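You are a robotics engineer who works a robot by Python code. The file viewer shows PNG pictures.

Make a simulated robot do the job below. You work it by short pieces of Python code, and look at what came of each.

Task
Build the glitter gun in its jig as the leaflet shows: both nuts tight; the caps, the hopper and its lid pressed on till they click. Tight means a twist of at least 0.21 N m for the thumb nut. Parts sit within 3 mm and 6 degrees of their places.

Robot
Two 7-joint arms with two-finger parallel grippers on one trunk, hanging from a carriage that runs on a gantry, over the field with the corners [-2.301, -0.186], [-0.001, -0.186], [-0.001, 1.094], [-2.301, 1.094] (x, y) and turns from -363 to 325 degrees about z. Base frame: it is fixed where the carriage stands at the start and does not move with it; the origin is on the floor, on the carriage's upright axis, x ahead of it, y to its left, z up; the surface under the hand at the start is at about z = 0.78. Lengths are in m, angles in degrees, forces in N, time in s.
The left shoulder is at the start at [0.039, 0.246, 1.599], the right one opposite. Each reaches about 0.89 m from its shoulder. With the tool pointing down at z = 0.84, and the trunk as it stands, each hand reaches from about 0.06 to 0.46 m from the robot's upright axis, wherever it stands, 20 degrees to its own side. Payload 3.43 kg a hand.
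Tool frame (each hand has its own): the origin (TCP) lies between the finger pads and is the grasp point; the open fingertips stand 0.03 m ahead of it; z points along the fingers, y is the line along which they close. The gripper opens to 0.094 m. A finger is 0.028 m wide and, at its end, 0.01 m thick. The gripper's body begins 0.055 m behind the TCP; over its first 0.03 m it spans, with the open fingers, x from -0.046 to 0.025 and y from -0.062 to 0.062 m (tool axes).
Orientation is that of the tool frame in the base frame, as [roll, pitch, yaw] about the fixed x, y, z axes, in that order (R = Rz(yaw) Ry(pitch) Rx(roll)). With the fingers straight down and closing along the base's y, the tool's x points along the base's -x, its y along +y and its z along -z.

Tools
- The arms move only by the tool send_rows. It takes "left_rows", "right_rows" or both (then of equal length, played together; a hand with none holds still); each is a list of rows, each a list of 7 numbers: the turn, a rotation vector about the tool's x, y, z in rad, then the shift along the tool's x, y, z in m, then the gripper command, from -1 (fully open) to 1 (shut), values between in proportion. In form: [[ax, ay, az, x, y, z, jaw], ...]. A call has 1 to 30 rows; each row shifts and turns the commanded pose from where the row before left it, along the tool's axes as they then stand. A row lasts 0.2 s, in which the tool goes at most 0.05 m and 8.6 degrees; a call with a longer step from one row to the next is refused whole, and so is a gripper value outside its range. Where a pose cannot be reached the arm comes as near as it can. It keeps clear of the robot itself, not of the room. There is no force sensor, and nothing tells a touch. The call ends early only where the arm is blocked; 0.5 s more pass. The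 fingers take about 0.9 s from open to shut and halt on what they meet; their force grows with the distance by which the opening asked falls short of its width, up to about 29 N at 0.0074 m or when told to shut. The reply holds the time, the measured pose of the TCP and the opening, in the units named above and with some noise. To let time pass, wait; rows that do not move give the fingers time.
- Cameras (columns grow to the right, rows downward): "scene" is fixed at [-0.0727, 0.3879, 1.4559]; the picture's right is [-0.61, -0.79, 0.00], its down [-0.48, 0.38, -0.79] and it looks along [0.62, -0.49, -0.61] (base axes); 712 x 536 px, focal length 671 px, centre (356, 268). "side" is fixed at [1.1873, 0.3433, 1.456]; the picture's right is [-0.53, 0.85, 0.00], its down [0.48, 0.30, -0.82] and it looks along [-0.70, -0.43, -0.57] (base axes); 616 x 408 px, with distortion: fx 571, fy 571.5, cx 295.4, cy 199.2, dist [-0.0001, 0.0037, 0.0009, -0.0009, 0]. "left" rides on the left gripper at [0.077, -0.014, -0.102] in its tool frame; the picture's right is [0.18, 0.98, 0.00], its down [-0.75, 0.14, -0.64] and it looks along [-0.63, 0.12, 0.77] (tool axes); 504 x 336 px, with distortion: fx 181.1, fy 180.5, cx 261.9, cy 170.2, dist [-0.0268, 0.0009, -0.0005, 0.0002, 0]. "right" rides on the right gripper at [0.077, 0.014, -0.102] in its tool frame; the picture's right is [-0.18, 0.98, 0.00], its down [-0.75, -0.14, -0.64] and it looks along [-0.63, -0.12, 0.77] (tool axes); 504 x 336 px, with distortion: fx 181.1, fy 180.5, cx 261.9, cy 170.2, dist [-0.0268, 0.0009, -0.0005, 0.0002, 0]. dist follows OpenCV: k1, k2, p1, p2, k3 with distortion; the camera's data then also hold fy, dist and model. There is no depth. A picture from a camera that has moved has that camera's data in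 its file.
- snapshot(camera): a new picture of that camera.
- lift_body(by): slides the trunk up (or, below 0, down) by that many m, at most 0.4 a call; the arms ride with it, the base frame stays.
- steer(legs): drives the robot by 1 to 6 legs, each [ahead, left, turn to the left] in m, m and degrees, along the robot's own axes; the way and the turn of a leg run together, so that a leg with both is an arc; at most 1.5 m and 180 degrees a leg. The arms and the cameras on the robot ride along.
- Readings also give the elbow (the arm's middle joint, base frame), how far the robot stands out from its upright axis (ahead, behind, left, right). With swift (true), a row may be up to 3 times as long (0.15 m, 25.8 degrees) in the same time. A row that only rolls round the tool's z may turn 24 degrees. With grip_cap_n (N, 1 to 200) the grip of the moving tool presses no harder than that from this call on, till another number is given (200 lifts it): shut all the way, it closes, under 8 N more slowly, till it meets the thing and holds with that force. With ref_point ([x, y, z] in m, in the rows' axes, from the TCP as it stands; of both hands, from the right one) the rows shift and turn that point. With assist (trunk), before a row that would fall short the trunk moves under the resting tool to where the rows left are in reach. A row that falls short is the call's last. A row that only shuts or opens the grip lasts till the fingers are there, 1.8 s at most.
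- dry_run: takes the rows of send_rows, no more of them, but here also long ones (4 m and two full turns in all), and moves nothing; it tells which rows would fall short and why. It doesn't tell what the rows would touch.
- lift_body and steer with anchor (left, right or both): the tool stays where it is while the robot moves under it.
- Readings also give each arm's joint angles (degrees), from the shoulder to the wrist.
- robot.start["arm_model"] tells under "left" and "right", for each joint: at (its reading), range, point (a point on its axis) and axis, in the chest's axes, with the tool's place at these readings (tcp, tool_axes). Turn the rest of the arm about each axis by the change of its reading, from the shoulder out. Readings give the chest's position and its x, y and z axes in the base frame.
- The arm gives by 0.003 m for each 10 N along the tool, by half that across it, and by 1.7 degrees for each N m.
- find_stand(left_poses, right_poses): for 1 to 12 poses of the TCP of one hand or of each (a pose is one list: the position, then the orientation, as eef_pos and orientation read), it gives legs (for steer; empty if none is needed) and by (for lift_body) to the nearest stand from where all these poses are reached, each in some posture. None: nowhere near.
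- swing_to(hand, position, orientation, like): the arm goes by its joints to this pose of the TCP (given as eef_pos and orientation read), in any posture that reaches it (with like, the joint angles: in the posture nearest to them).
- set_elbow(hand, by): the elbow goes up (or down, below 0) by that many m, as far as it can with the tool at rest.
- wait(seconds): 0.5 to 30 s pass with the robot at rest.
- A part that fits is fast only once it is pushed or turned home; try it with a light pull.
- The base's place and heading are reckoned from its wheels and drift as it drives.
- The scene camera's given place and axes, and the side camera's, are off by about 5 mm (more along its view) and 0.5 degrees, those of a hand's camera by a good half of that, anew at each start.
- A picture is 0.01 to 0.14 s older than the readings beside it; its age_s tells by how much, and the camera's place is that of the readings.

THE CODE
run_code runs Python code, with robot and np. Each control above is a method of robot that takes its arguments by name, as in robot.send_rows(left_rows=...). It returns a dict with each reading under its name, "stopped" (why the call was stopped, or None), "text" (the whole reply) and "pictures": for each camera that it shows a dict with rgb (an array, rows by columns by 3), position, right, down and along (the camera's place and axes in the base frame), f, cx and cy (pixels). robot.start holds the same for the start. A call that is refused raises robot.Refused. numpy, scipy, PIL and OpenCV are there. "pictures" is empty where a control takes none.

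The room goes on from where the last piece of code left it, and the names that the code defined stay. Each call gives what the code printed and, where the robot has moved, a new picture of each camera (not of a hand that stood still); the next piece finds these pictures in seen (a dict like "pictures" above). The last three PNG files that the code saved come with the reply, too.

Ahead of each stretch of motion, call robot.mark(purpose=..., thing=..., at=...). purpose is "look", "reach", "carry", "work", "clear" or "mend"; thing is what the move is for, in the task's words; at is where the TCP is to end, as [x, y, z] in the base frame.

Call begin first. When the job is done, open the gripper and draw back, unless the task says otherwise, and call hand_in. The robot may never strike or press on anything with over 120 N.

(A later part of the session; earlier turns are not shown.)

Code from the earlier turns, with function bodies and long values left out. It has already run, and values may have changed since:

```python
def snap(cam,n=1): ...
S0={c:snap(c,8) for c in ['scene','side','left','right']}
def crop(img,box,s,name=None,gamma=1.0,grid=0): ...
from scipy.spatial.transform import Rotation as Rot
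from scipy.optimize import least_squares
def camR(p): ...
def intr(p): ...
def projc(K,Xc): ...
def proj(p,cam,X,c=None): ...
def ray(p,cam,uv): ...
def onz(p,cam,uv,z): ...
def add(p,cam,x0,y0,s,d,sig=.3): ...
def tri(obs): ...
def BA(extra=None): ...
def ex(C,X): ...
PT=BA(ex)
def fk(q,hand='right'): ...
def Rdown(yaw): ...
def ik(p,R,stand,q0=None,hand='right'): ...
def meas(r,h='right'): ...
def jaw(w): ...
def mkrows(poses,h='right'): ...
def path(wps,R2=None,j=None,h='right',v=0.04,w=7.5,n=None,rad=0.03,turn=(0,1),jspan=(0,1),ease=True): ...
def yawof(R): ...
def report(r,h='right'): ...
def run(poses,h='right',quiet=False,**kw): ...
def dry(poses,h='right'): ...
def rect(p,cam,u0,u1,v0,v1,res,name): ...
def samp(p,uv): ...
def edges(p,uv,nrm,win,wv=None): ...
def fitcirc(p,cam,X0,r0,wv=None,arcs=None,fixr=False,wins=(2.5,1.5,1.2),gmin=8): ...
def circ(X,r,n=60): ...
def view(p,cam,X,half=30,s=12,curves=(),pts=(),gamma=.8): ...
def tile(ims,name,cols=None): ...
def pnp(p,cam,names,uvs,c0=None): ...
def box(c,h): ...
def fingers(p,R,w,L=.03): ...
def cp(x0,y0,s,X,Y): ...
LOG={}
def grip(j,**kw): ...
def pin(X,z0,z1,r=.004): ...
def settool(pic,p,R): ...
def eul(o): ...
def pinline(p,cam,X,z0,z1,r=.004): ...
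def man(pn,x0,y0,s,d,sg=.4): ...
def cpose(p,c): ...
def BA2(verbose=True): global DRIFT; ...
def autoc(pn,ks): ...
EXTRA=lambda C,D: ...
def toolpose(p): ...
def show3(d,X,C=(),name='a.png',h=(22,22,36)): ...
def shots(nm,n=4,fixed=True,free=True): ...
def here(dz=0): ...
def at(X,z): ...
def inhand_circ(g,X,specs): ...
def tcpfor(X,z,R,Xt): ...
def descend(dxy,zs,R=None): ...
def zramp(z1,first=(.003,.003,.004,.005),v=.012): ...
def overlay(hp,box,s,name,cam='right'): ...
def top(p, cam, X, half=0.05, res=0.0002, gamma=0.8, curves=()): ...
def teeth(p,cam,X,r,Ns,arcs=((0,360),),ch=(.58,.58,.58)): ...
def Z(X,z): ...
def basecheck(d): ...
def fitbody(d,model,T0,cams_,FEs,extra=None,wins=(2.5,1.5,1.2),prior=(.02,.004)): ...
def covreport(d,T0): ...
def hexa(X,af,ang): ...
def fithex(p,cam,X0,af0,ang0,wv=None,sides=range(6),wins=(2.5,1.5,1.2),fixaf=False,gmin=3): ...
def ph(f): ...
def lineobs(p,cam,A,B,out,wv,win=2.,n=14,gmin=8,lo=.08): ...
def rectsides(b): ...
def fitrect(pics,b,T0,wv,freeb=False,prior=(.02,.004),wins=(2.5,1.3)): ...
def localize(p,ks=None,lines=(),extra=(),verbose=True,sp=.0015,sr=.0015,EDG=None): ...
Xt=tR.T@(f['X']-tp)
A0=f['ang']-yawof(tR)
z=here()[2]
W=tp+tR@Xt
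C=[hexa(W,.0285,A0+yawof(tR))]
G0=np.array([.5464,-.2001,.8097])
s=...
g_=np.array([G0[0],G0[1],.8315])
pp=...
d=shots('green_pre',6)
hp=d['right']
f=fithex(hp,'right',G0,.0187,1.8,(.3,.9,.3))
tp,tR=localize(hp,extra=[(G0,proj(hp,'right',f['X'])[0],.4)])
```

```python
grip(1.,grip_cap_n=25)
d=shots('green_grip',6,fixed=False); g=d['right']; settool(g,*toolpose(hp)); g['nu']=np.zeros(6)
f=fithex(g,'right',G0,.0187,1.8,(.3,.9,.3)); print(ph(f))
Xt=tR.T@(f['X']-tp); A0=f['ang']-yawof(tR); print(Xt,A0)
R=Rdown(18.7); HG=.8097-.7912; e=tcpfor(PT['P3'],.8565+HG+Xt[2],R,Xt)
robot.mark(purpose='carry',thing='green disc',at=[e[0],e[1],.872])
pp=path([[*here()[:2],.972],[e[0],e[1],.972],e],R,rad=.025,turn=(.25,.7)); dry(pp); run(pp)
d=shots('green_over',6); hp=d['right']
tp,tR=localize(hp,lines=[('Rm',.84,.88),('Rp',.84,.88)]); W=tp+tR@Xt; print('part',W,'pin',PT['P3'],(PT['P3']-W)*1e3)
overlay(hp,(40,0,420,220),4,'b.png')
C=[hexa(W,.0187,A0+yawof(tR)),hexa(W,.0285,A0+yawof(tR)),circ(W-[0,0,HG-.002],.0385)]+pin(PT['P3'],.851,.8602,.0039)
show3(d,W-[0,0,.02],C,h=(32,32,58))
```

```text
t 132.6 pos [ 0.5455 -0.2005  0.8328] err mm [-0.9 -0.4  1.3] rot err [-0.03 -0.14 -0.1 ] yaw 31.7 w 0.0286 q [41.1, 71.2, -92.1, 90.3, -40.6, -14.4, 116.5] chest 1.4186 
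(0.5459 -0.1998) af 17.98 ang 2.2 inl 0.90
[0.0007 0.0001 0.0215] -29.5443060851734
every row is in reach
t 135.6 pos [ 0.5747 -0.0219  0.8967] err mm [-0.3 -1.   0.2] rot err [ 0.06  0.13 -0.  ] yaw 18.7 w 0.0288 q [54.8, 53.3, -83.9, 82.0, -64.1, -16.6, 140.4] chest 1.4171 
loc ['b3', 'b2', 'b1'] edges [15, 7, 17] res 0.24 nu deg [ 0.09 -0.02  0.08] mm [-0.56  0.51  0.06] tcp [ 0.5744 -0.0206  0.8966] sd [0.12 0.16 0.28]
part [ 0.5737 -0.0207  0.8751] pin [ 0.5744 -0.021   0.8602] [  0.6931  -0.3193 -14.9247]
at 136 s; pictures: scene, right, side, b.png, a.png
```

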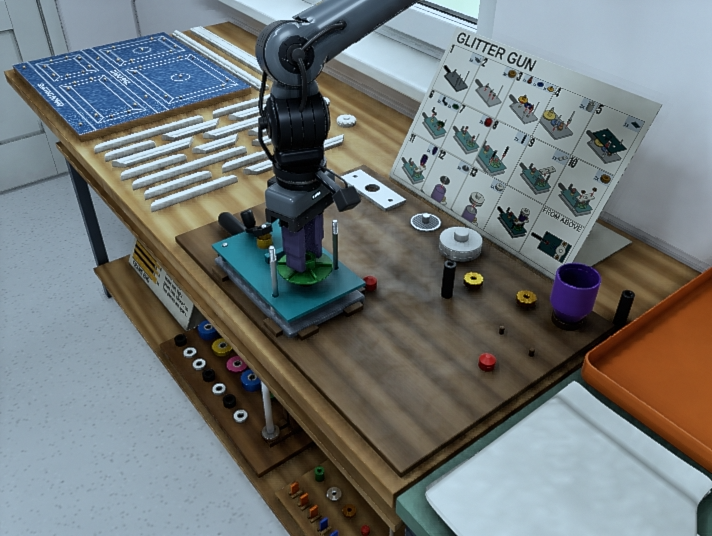

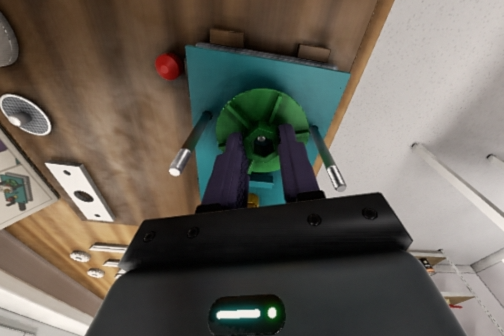

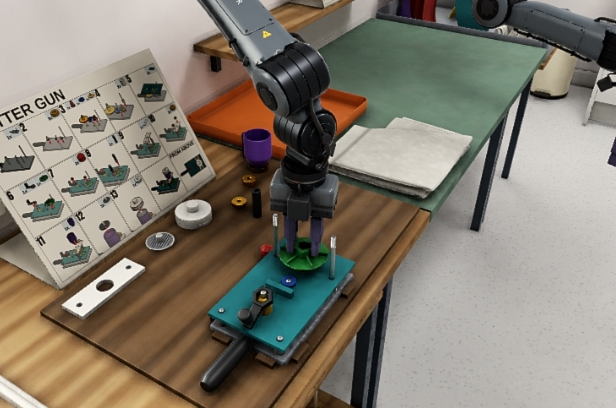

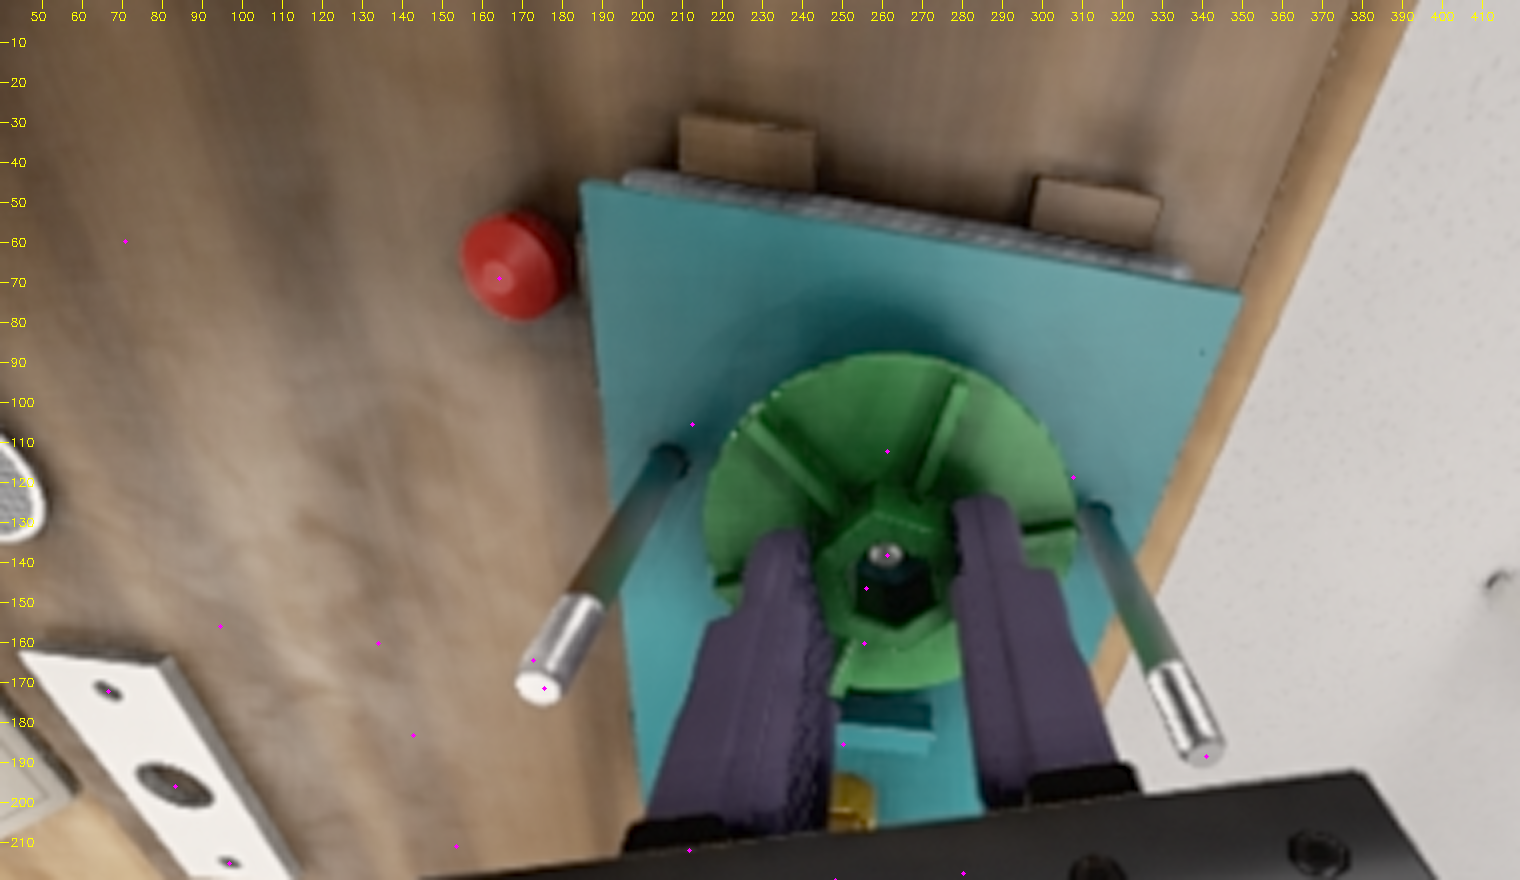

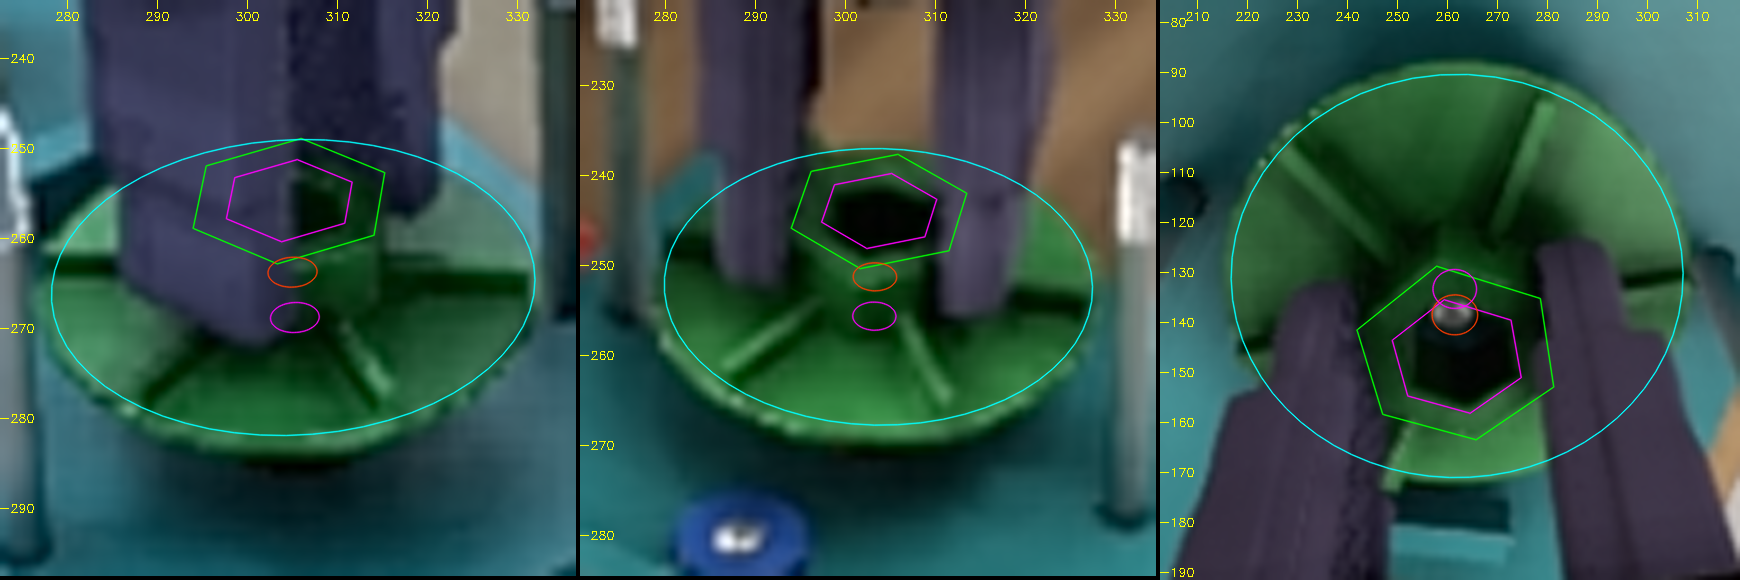

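```python
ims=[]
for c in['side','scene']:
    for nm in['cov_pre','crank_pre','green_pre']:
        ims.append(view(LOG[nm][c],c,Z(PT['P3'],.845),14,18,[hexa(Z(PT['P3'],.8495),.0163,-11.3),hexa(Z(PT['P3'],.833),.0163,-11.3)] if nm=='green_pre' else [],gamma=1))
tile(ims,'a.png',3)
tile([view(LOG['green_pre']['right'],'right',Z(PT['P3'],.845),24,14,[hexa(Z(PT['P3'],.8495),.0163,-11.3),hexa(Z(PT['P3'],.833),.0163,-11.3)]),view(LOG['green_pre']['right'],'right',Z(PT['P3'],.845),24,14)],'b.png')
# crank model: origin at socket centre, bottom face
def crankcurves(R,t):
    cs=[hexa([0,0,.0100],.0285,0),hexa([0,0,0],.0285,0),circ([.041,0,.033],.009),np.array([[.014,.0075,.006],[.05,.0075,.006],[.05,-.0075,.006],[.014,-.0075,.006]])]
    return [c@R.T+t for c in cs]
dd=LOG['green_pre']
kt=tri([(dd['scene'],'scene',(245.3,211.7)),(dd['side'],'side',(243.7,313.3))]); print('knob top',kt)
print('ring',onz(dd['side'],'side',(261.6,295.2),.858),onz(dd['side'],'side',(261.6,295.2),.86))
Rk=Rot.from_euler('y',20,degrees=True).as_matrix(); tk=kt-Rk@[.041,0,.034]; print(tk)
tile([view(dd[c],c,np.array([.705,-.021,.855]),26,14,crankcurves(Rk,tk),gamma=.6) for c in['scene','side']],'c.png')
```

```text
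knob top [ 0.739  -0.0195  0.8639]
ring [ 0.6909 -0.0225  0.858 ] [ 0.6926 -0.0213  0.86  ]
[ 0.6889 -0.0195  0.846 ]
at 136 s; pictures: a.png, b.png, c.png
```

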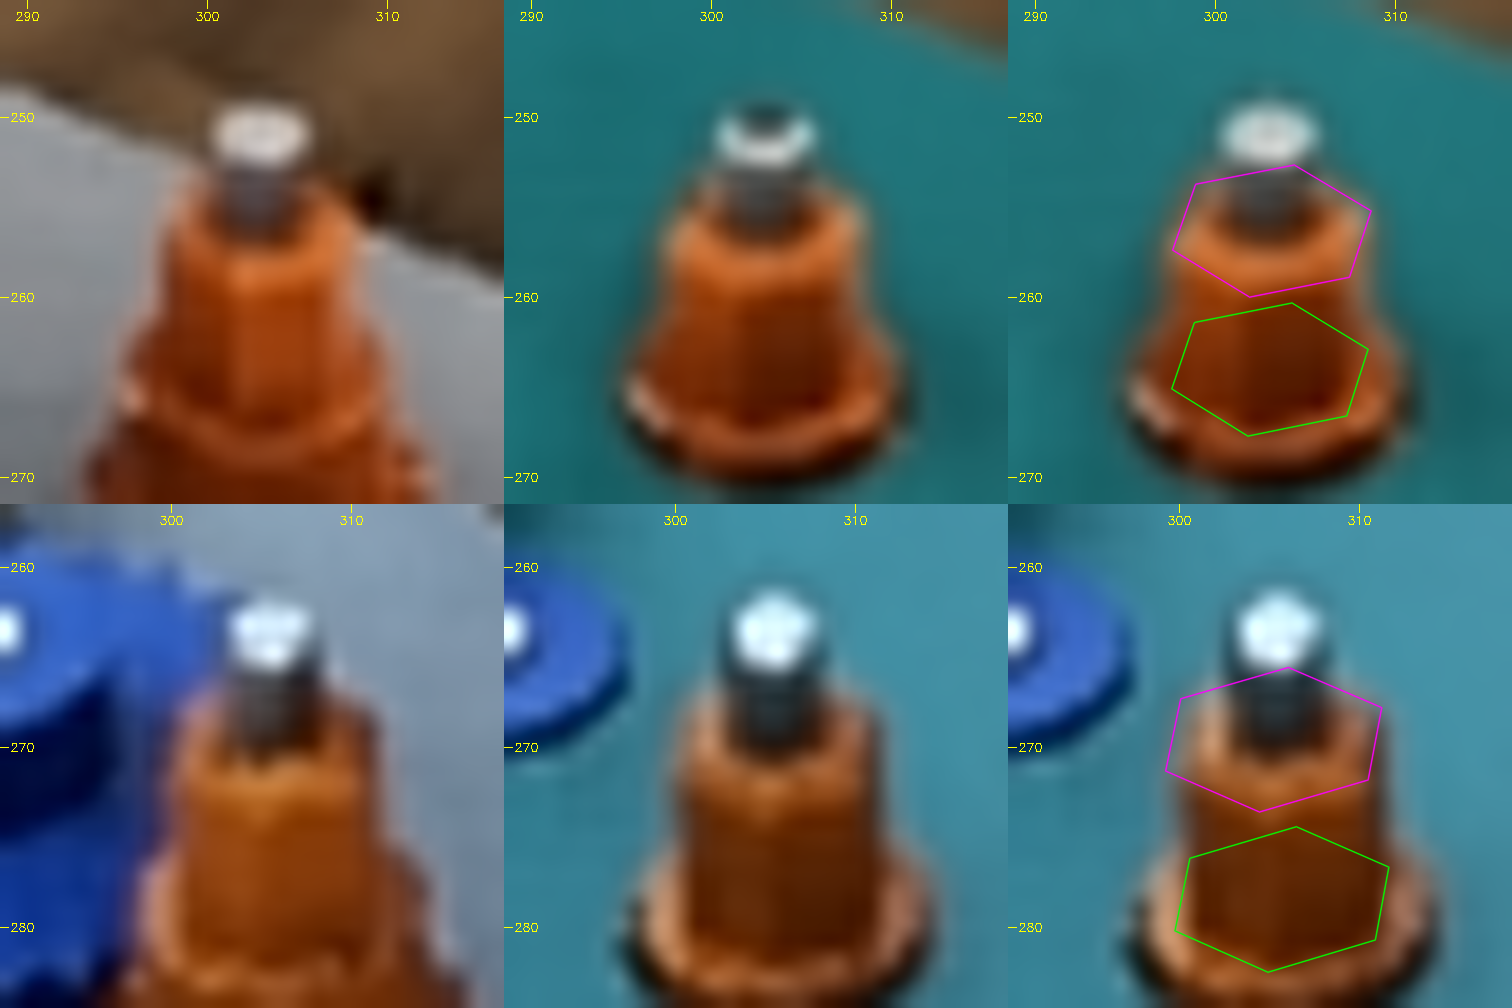

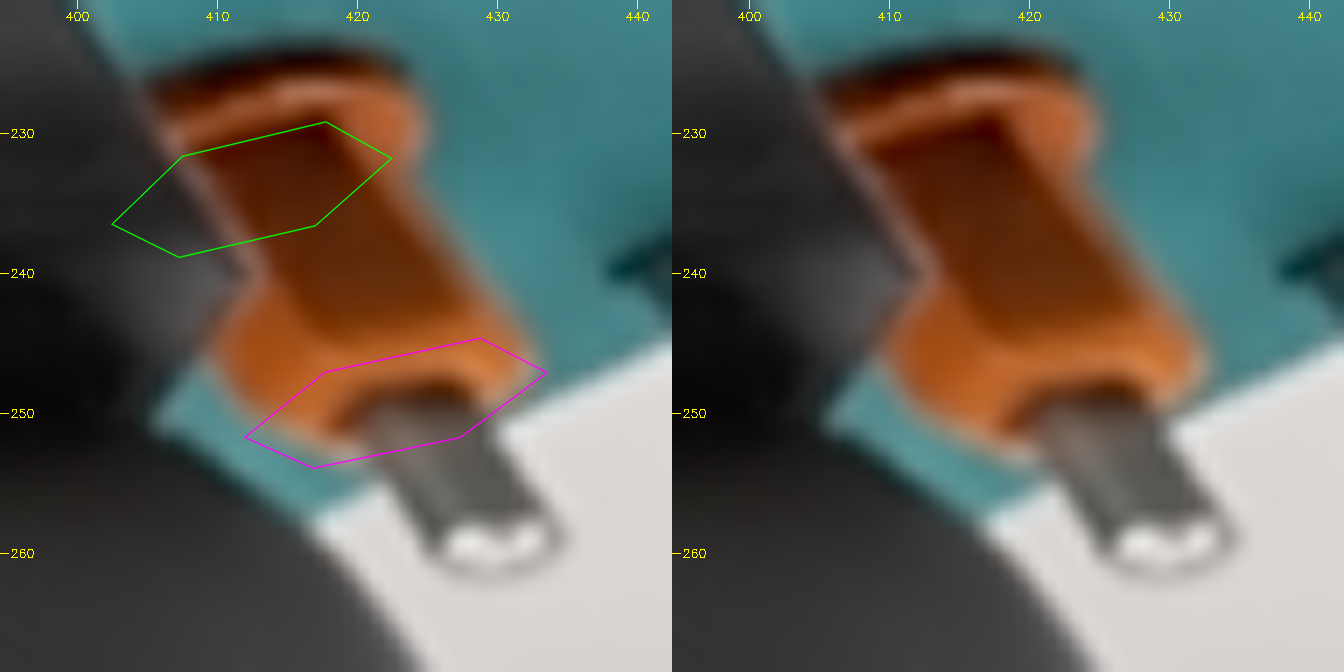

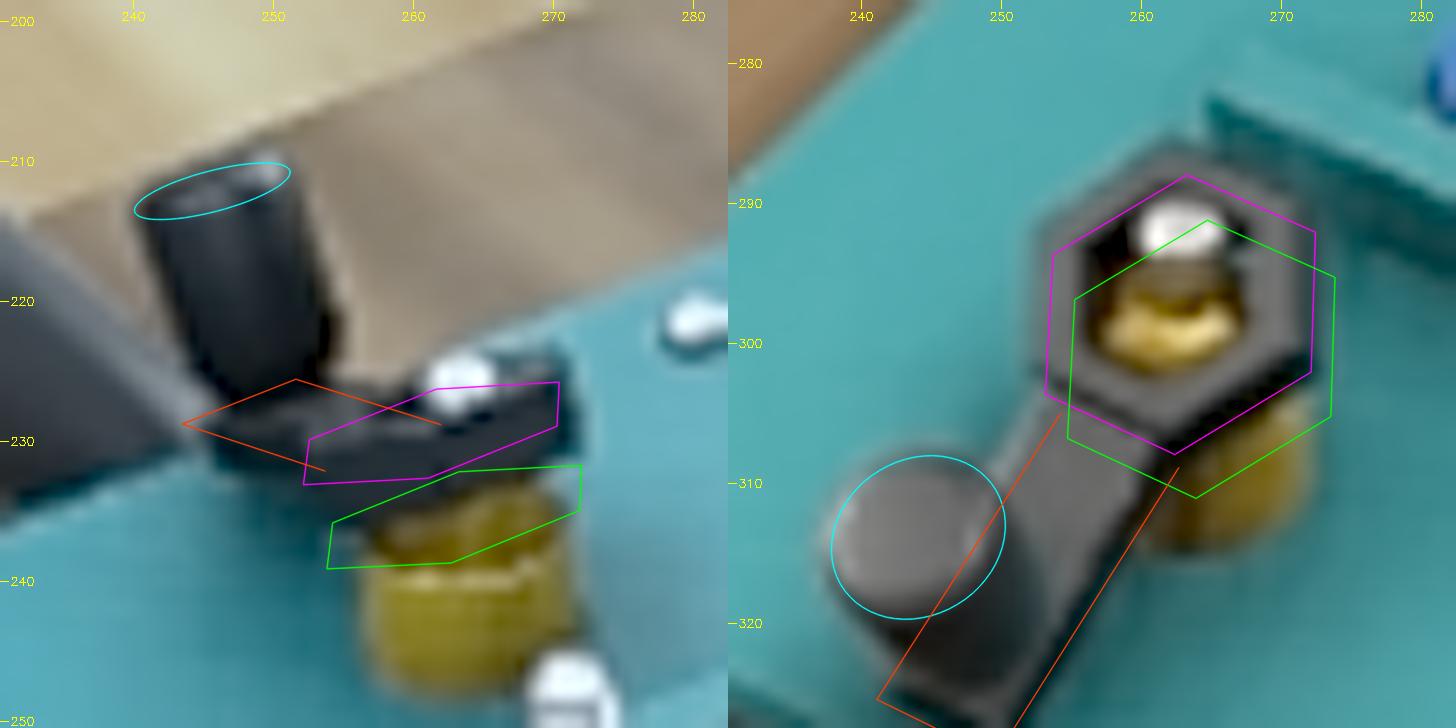

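```python
z=here()[2]
r=run(descend((.0006,-.0004),[z-.002,z-.004,z-.007,z-.011,z-.015,z-.019,z-.022,.872],Rdown(18.3)))
d=shots('green_down',6); hp=d['right']
tp,tR=localize(hp,lines=[('Rm',.84,.88),('Rp',.84,.88)]); W=tp+tR@Xt; print('part',W,(PT['P3']-W)*1e3)
C=[hexa(W,.0285,A0+yawof(tR)),circ(W-[0,0,HG-.002],.04)]
show3(d,W-[0,0,.012],C,h=(32,32,58))
```

```text
t 137.4 pos [ 0.5753 -0.0224  0.8745] err mm [-0.3 -1.1  2.5] rot err [ 0.03  0.22 -0.1 ] yaw 18.2 w 0.0288 q [53.6, 51.4, -85.7, 78.3, -60.7, -16.1, 139.0] chest 1.4197 
loc ['b3', 'b2'] edges [13, 7, 20] res 0.27 nu deg [ 0.02 -0.01  0.07] mm [-0.9  -0.08  1.39] tcp [ 0.5747 -0.0217  0.874 ] sd [0.09 0.11 0.26]
part [ 0.5739 -0.0217  0.8525] [0.4694 0.7325 7.6695]
at 137 s; pictures: scene, right, side, a.png
```

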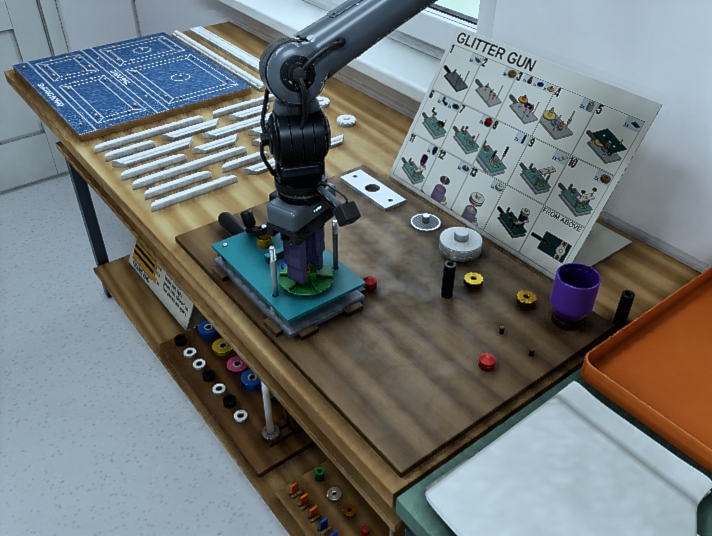

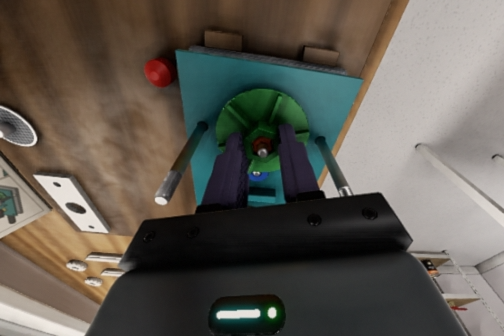

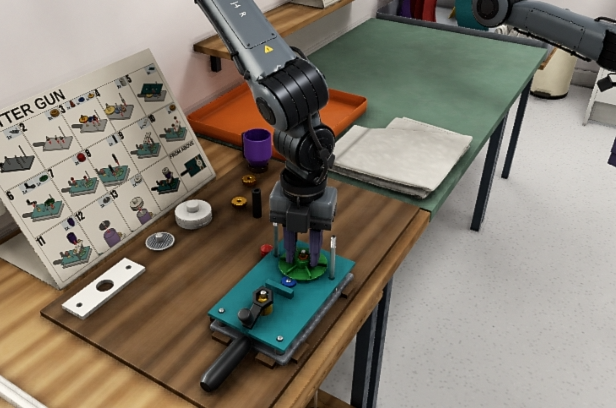

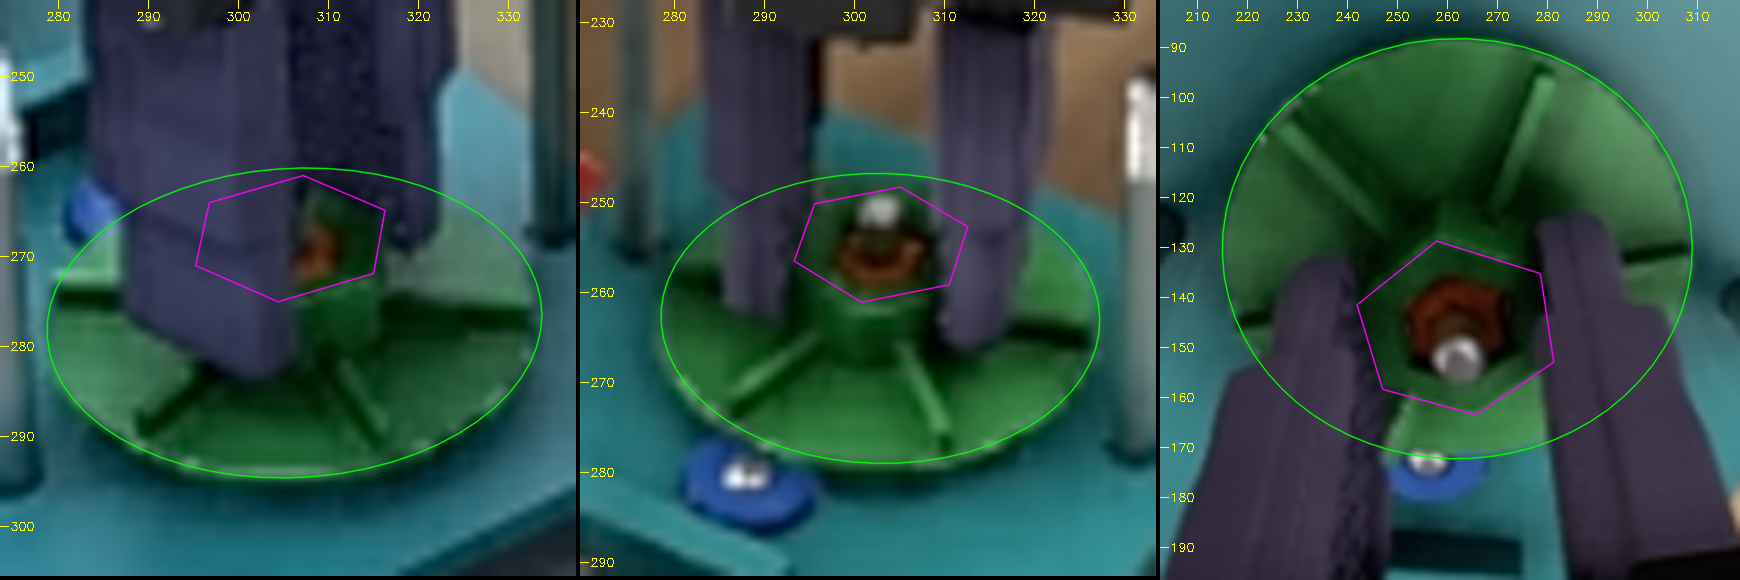

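```python
robot.mark(purpose='clear',thing='green disc',at=[*here(.04)])
grip(jaw(.038))
e=np.array([.688,-.021,.905])
robot.mark(purpose='mend',thing='crank',at=[.683,-.021,.883])
pp=path([[*here()[:2],.925],[e[0],e[1],.925],e],Rdown(0),j=jaw(.021),rad=.02,turn=(.3,.85),jspan=(.3,.7),v=.03); dry(pp); run(pp)
d=shots('crank_mend0',6); hp=d['right']
tp,tR=localize(hp)
def crankpts():
    P={('t',a):np.array([.01645*np.cos(np.radians(a)),.01645*np.sin(np.radians(a)),.010]) for a in range(30,360,60)}
    return P
Rk=Rot.from_euler('y',25,degrees=True).as_matrix(); tk=np.array([.6885,-.0205,.851])
show3(d,np.array([.70,-.021,.855]),crankcurves(Rk,tk),h=(26,26,36))
tile([view(d[c],c,Z(PT['P3'],.84),35,10) for c in['scene','side']]+[view(hp,'right',np.array([.70,-.021,.855]),35,10,gamma=.5)],'b.png',3)
```

```text
t 138.2 pos [ 0.5746 -0.0205  0.8733] err mm [-1.   0.8  1.3] rot err [-0.03  0.09 -0.1 ] yaw 18.2 w 0.0378 q [53.5, 51.2, -85.8, 78.0, -60.6, -16.2, 138.9] chest 1.4195 
every row is in reach
t 140.2 pos [ 0.6865 -0.0215  0.9051] err mm [-1.5 -0.5  0.1] rot err [0.1 0.2 0.1] yaw 0.1 w 0.0208 q [59.6, 44.5, -81.2, 50.9, -66.5, -8.1, 138.4] chest 1.4196 
loc ['b3', 'b2', 'b1'] edges [15, 6, 12] res 0.23 nu deg [-0.09 -0.01  0.04] mm [-0.32  0.06  0.34] tcp [ 0.6873 -0.0211  0.9054] sd [0.32 0.14 0.21]
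at 140 s; pictures: scene, right, side, a.png
```

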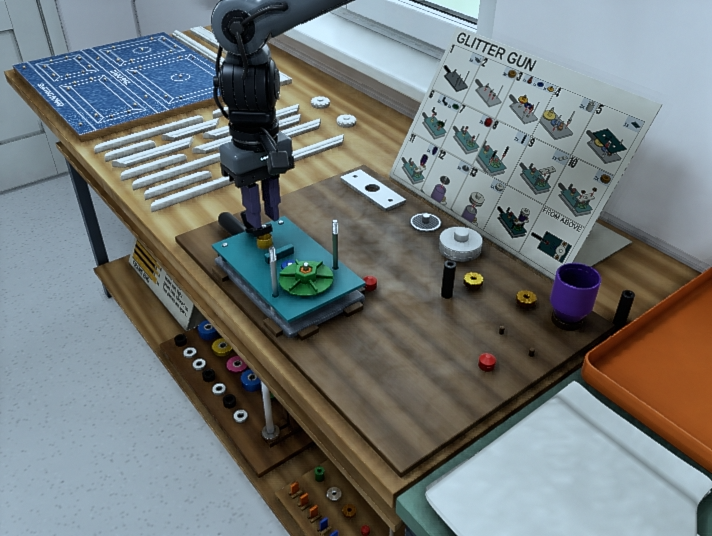

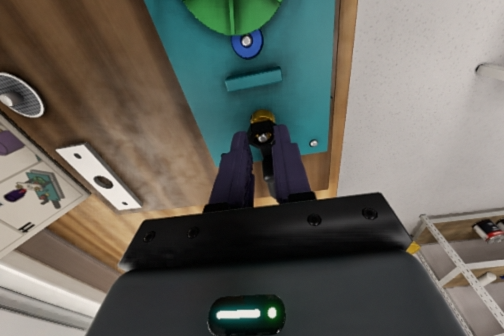

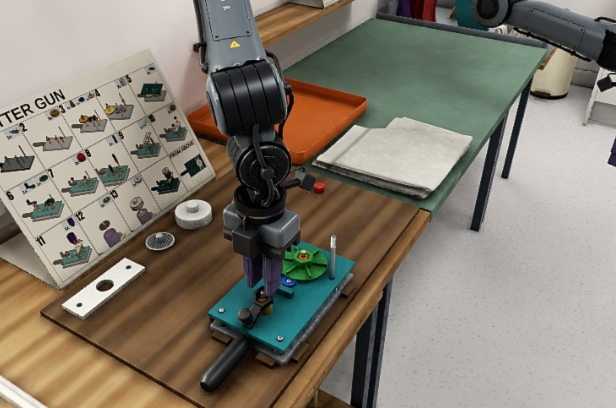

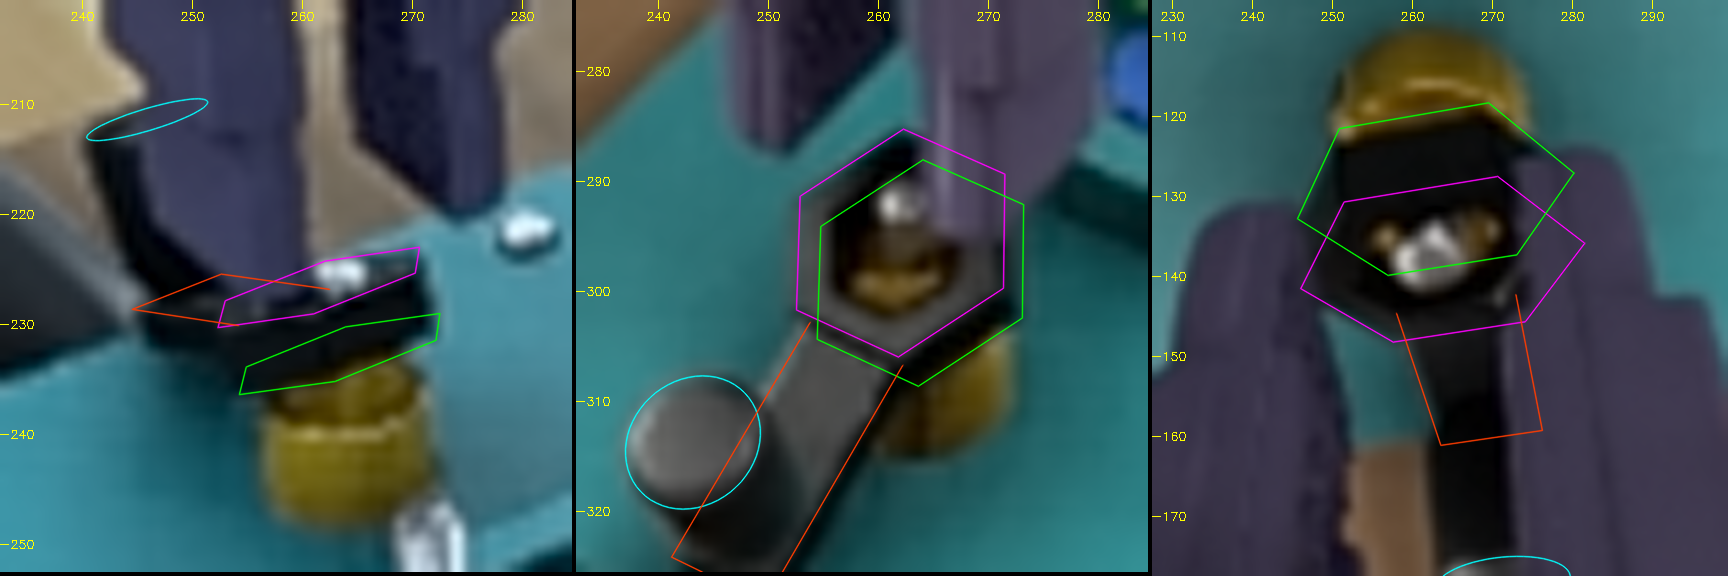

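```python
s=least_squares(lambda x:proj(d['scene'],'scene',circ(Z(PT['P1'],x[0]),.0110))[:,1].max()-240.0,[.845]); print('shoulder z',s.x)
R=Rdown(0); j=jaw(.021)
pp=[(np.array([x,-.021,z]),R,j) for x,z in [(.6875,.900),(.687,.8965),(.6862,.894),(.685,.8915),(.6837,.889),(.6826,.8865),(.682,.8845),(.682,.8835)]]
run(pp)
d=shots('crank_mend1',6); hp=d['right']
tp,tR=localize(hp)
show3(d,np.array([.70,-.021,.855]),crankcurves(np.eye(3),np.array([.689,-.021,.8455])),h=(26,26,36))
```

```text
shoulder z [0.8443]
t 141.8 pos [ 0.6815 -0.0212  0.8869] err mm [-0.5 -0.2  3.4] rot err [-0.1 -0.   0.1] yaw 0.1 w 0.0208 q [57.8, 43.0, -81.4, 48.9, -64.2, -8.1, 137.6] chest 1.4197 
loc ['b3', 'b2', 'b1'] edges [15, 6, 13] res 0.24 nu deg [0.12 0.02 0.01] mm [0.36 0.08 1.16] tcp [ 0.6822 -0.021   0.8855] sd [0.3  0.11 0.18]
at 142 s; pictures: scene, right, side, a.png
```

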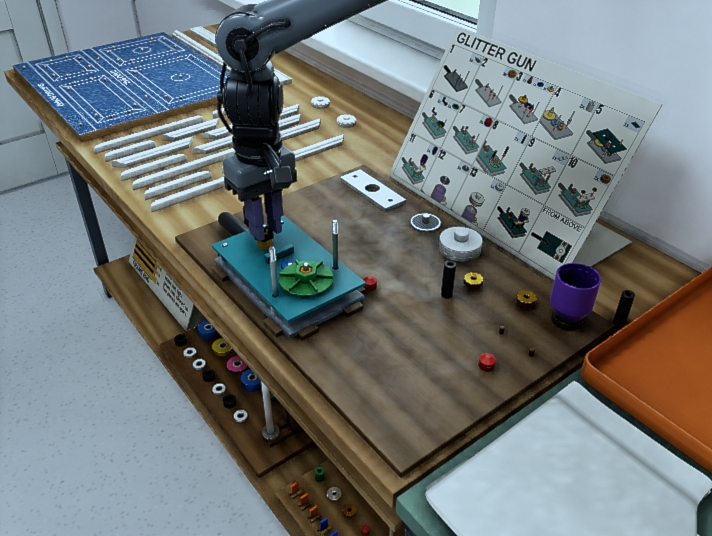

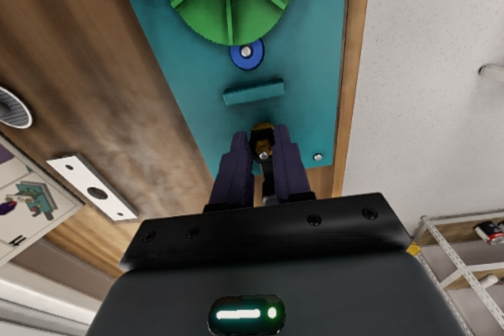

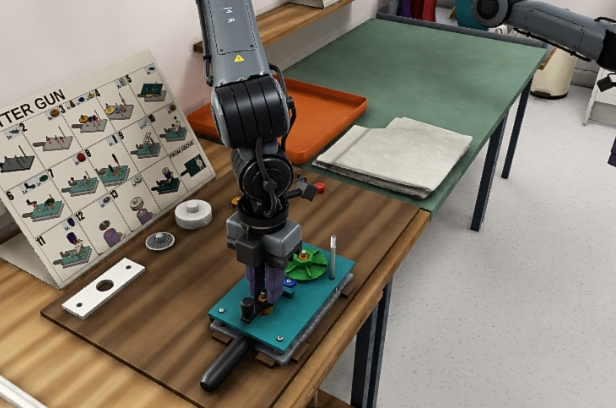

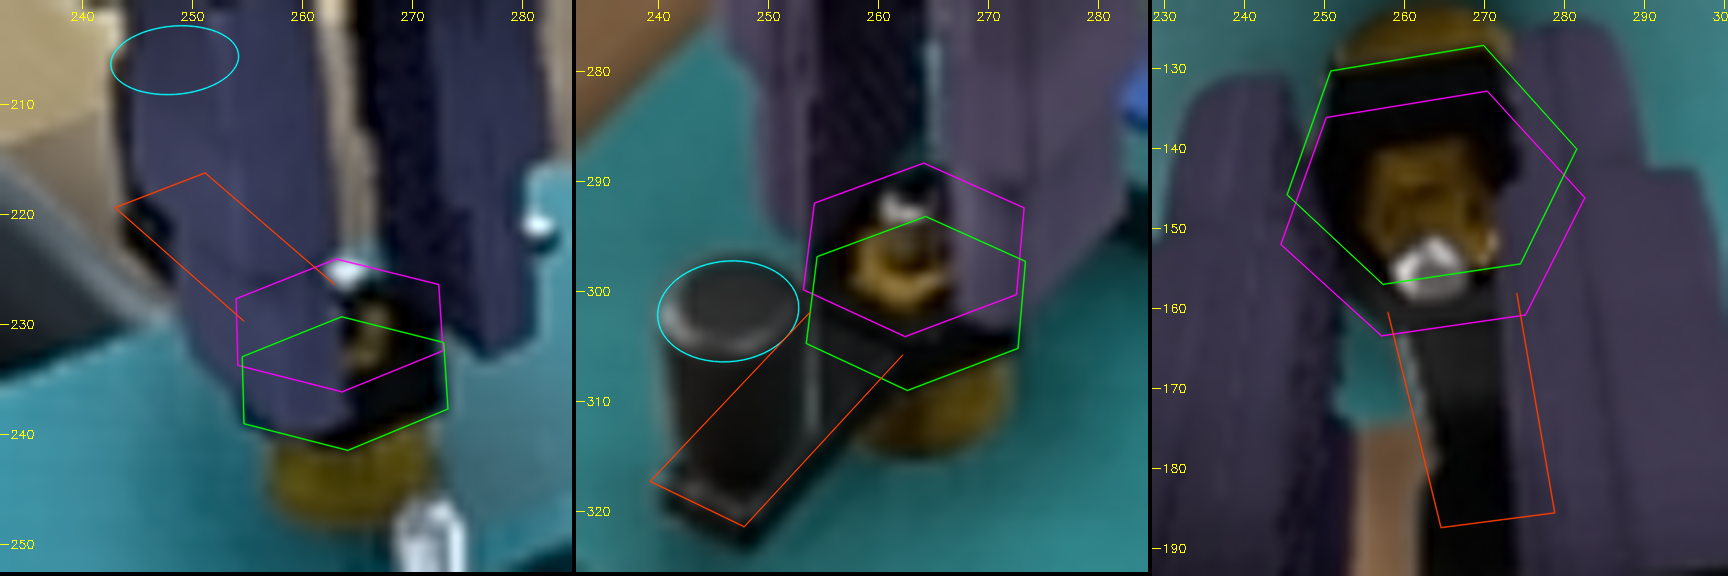

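```python
pp=[(np.array([.682,-.021,z]),R,j) for z in np.linspace(.8845,.8905,8)]
run(pp)
d=shots('crank_mend2',6); hp=d['right']
tp,tR=localize(hp)
show3(d,np.array([.70,-.021,.855]),crankcurves(np.eye(3),np.array([.689,-.021,.8455])),h=(26,26,36))
```

```text
t 143.7 pos [ 0.6811 -0.0217  0.8914] err mm [-0.9 -0.7  0.9] rot err [-0.1 -0.   0.1] yaw 0.1 w 0.0208 q [59.3, 44.0, -84.1, 50.9, -64.0, -6.8, 139.6] chest 1.4192 
loc ['b3', 'b2', 'b1'] edges [15, 6, 13] res 0.22 nu deg [0.09 0.03 0.07] mm [-0.01  0.09  0.26] tcp [ 0.6818 -0.0211  0.891 ] sd [0.33 0.12 0.19]
at 144 s; pictures: scene, right, side, a.png
```

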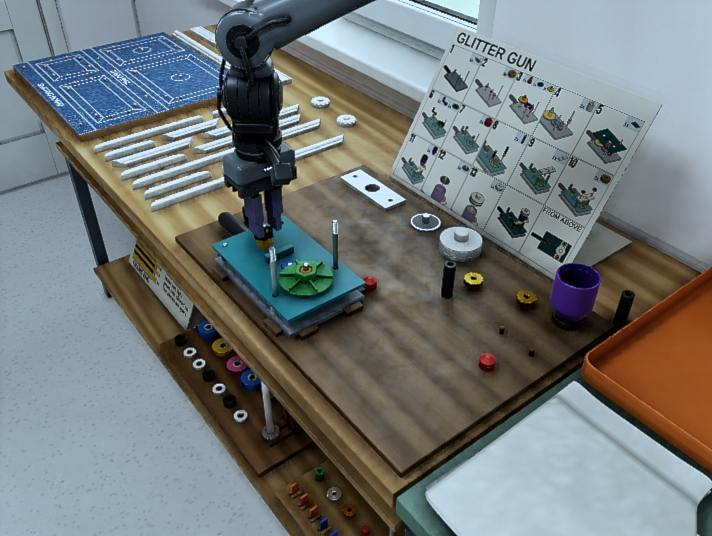

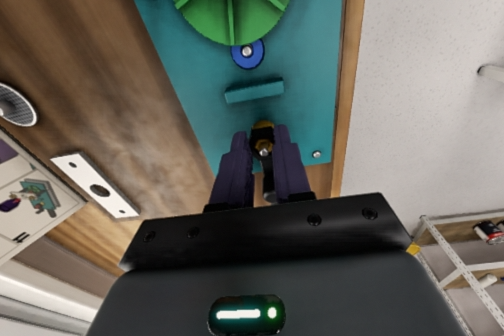

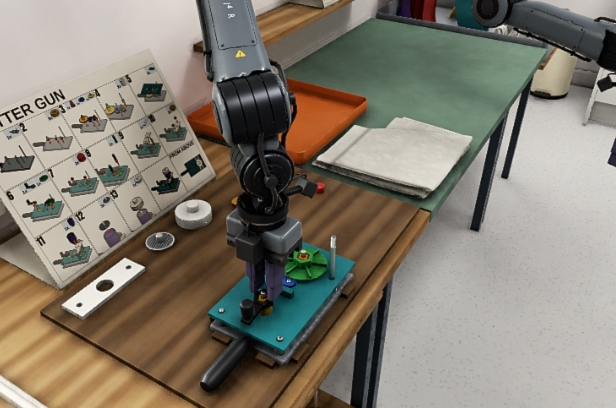

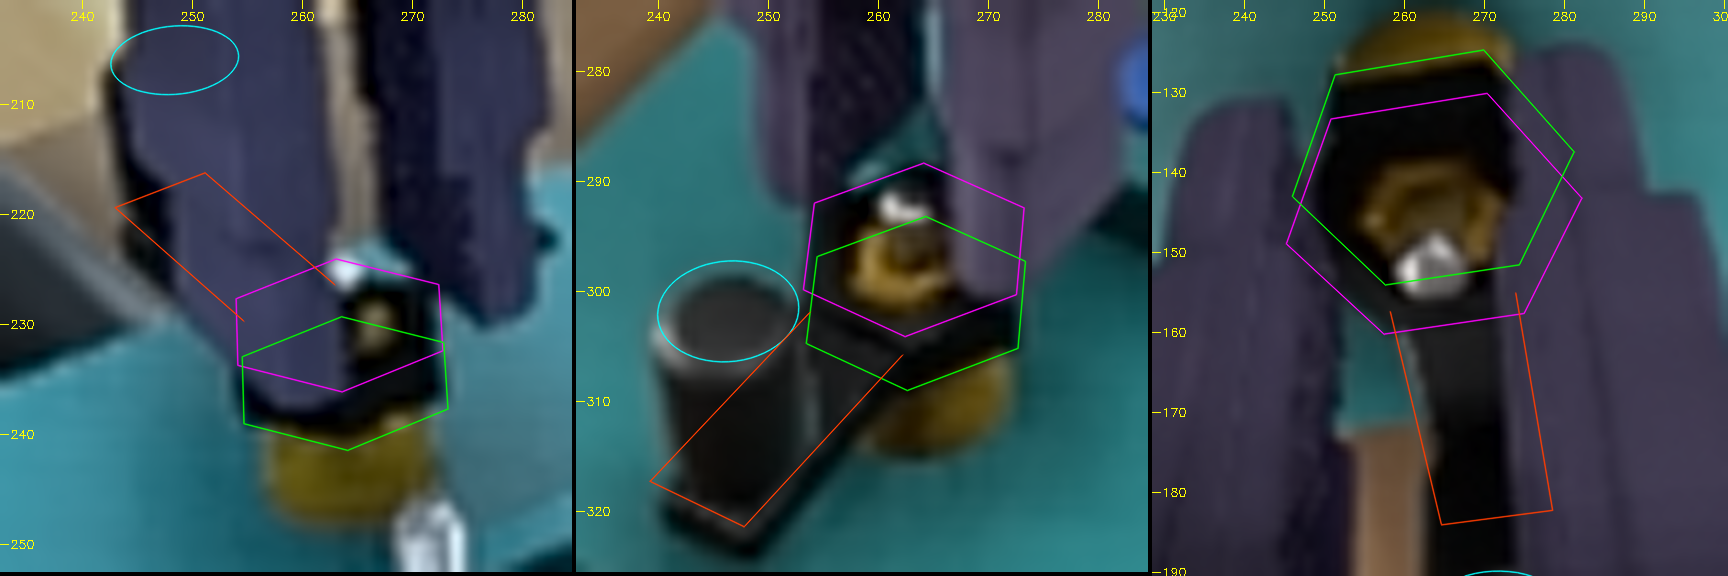

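```python
def capc(X,zb,zs=.0115,h=.0165,r=.0117):
    return [circ(Z(X,zb+h),.004),circ(Z(X,zb+zs),r),circ(Z(X,zb),r)]
print(PT['red1'],PT['red2'])
for k in['wa3_pre','blue_pre','green_pre']: pass
ims=[view(LOG['wa3_pre']['right'],'right',Z(PT['red2'],.8),30,9,capc(PT['red2'],.7912)),view(LOG['blue_pre']['right'],'right',Z(PT['red2'],.8),30,9,capc(PT['red2'],.7912)),view(LOG['wa1_pre']['right'],'right',Z(PT['red2'],.8),30,9,capc(PT['red2'],.7912)),
 view(LOG['wa3_over']['right'],'right',Z(PT['red1'],.8),30,9,capc(PT['red1'],.7912)),view(LOG['green_pre']['right'],'right',Z(PT['red1'],.8),30,9,capc(PT['red1'],.7912)),top(LOG['wh1_down']['right'],'right',Z(PT['red1'],.798),.04,.00015)]
tile(ims,'a.png',3)
def bodyc(p,R): return [box((-.0105,0,-.07),(.0355,.062,.015))@R.T+p,box((-.0355,0,-.074),(.0105,.018,.019))@R.T+p]
p,R=LOG['cov_down']['cmd'][:2]
tile([view(LOG['cov_down'][c],c,p+[0,0,.07],50,8,bodyc(p,R),gamma=.6) for c in['scene','side']],'b.png')
```

```text
[ 0.5432 -0.1164  0.8089] [ 0.3185 -0.1368  0.8081]
at 144 s; pictures: a.png, b.png
```

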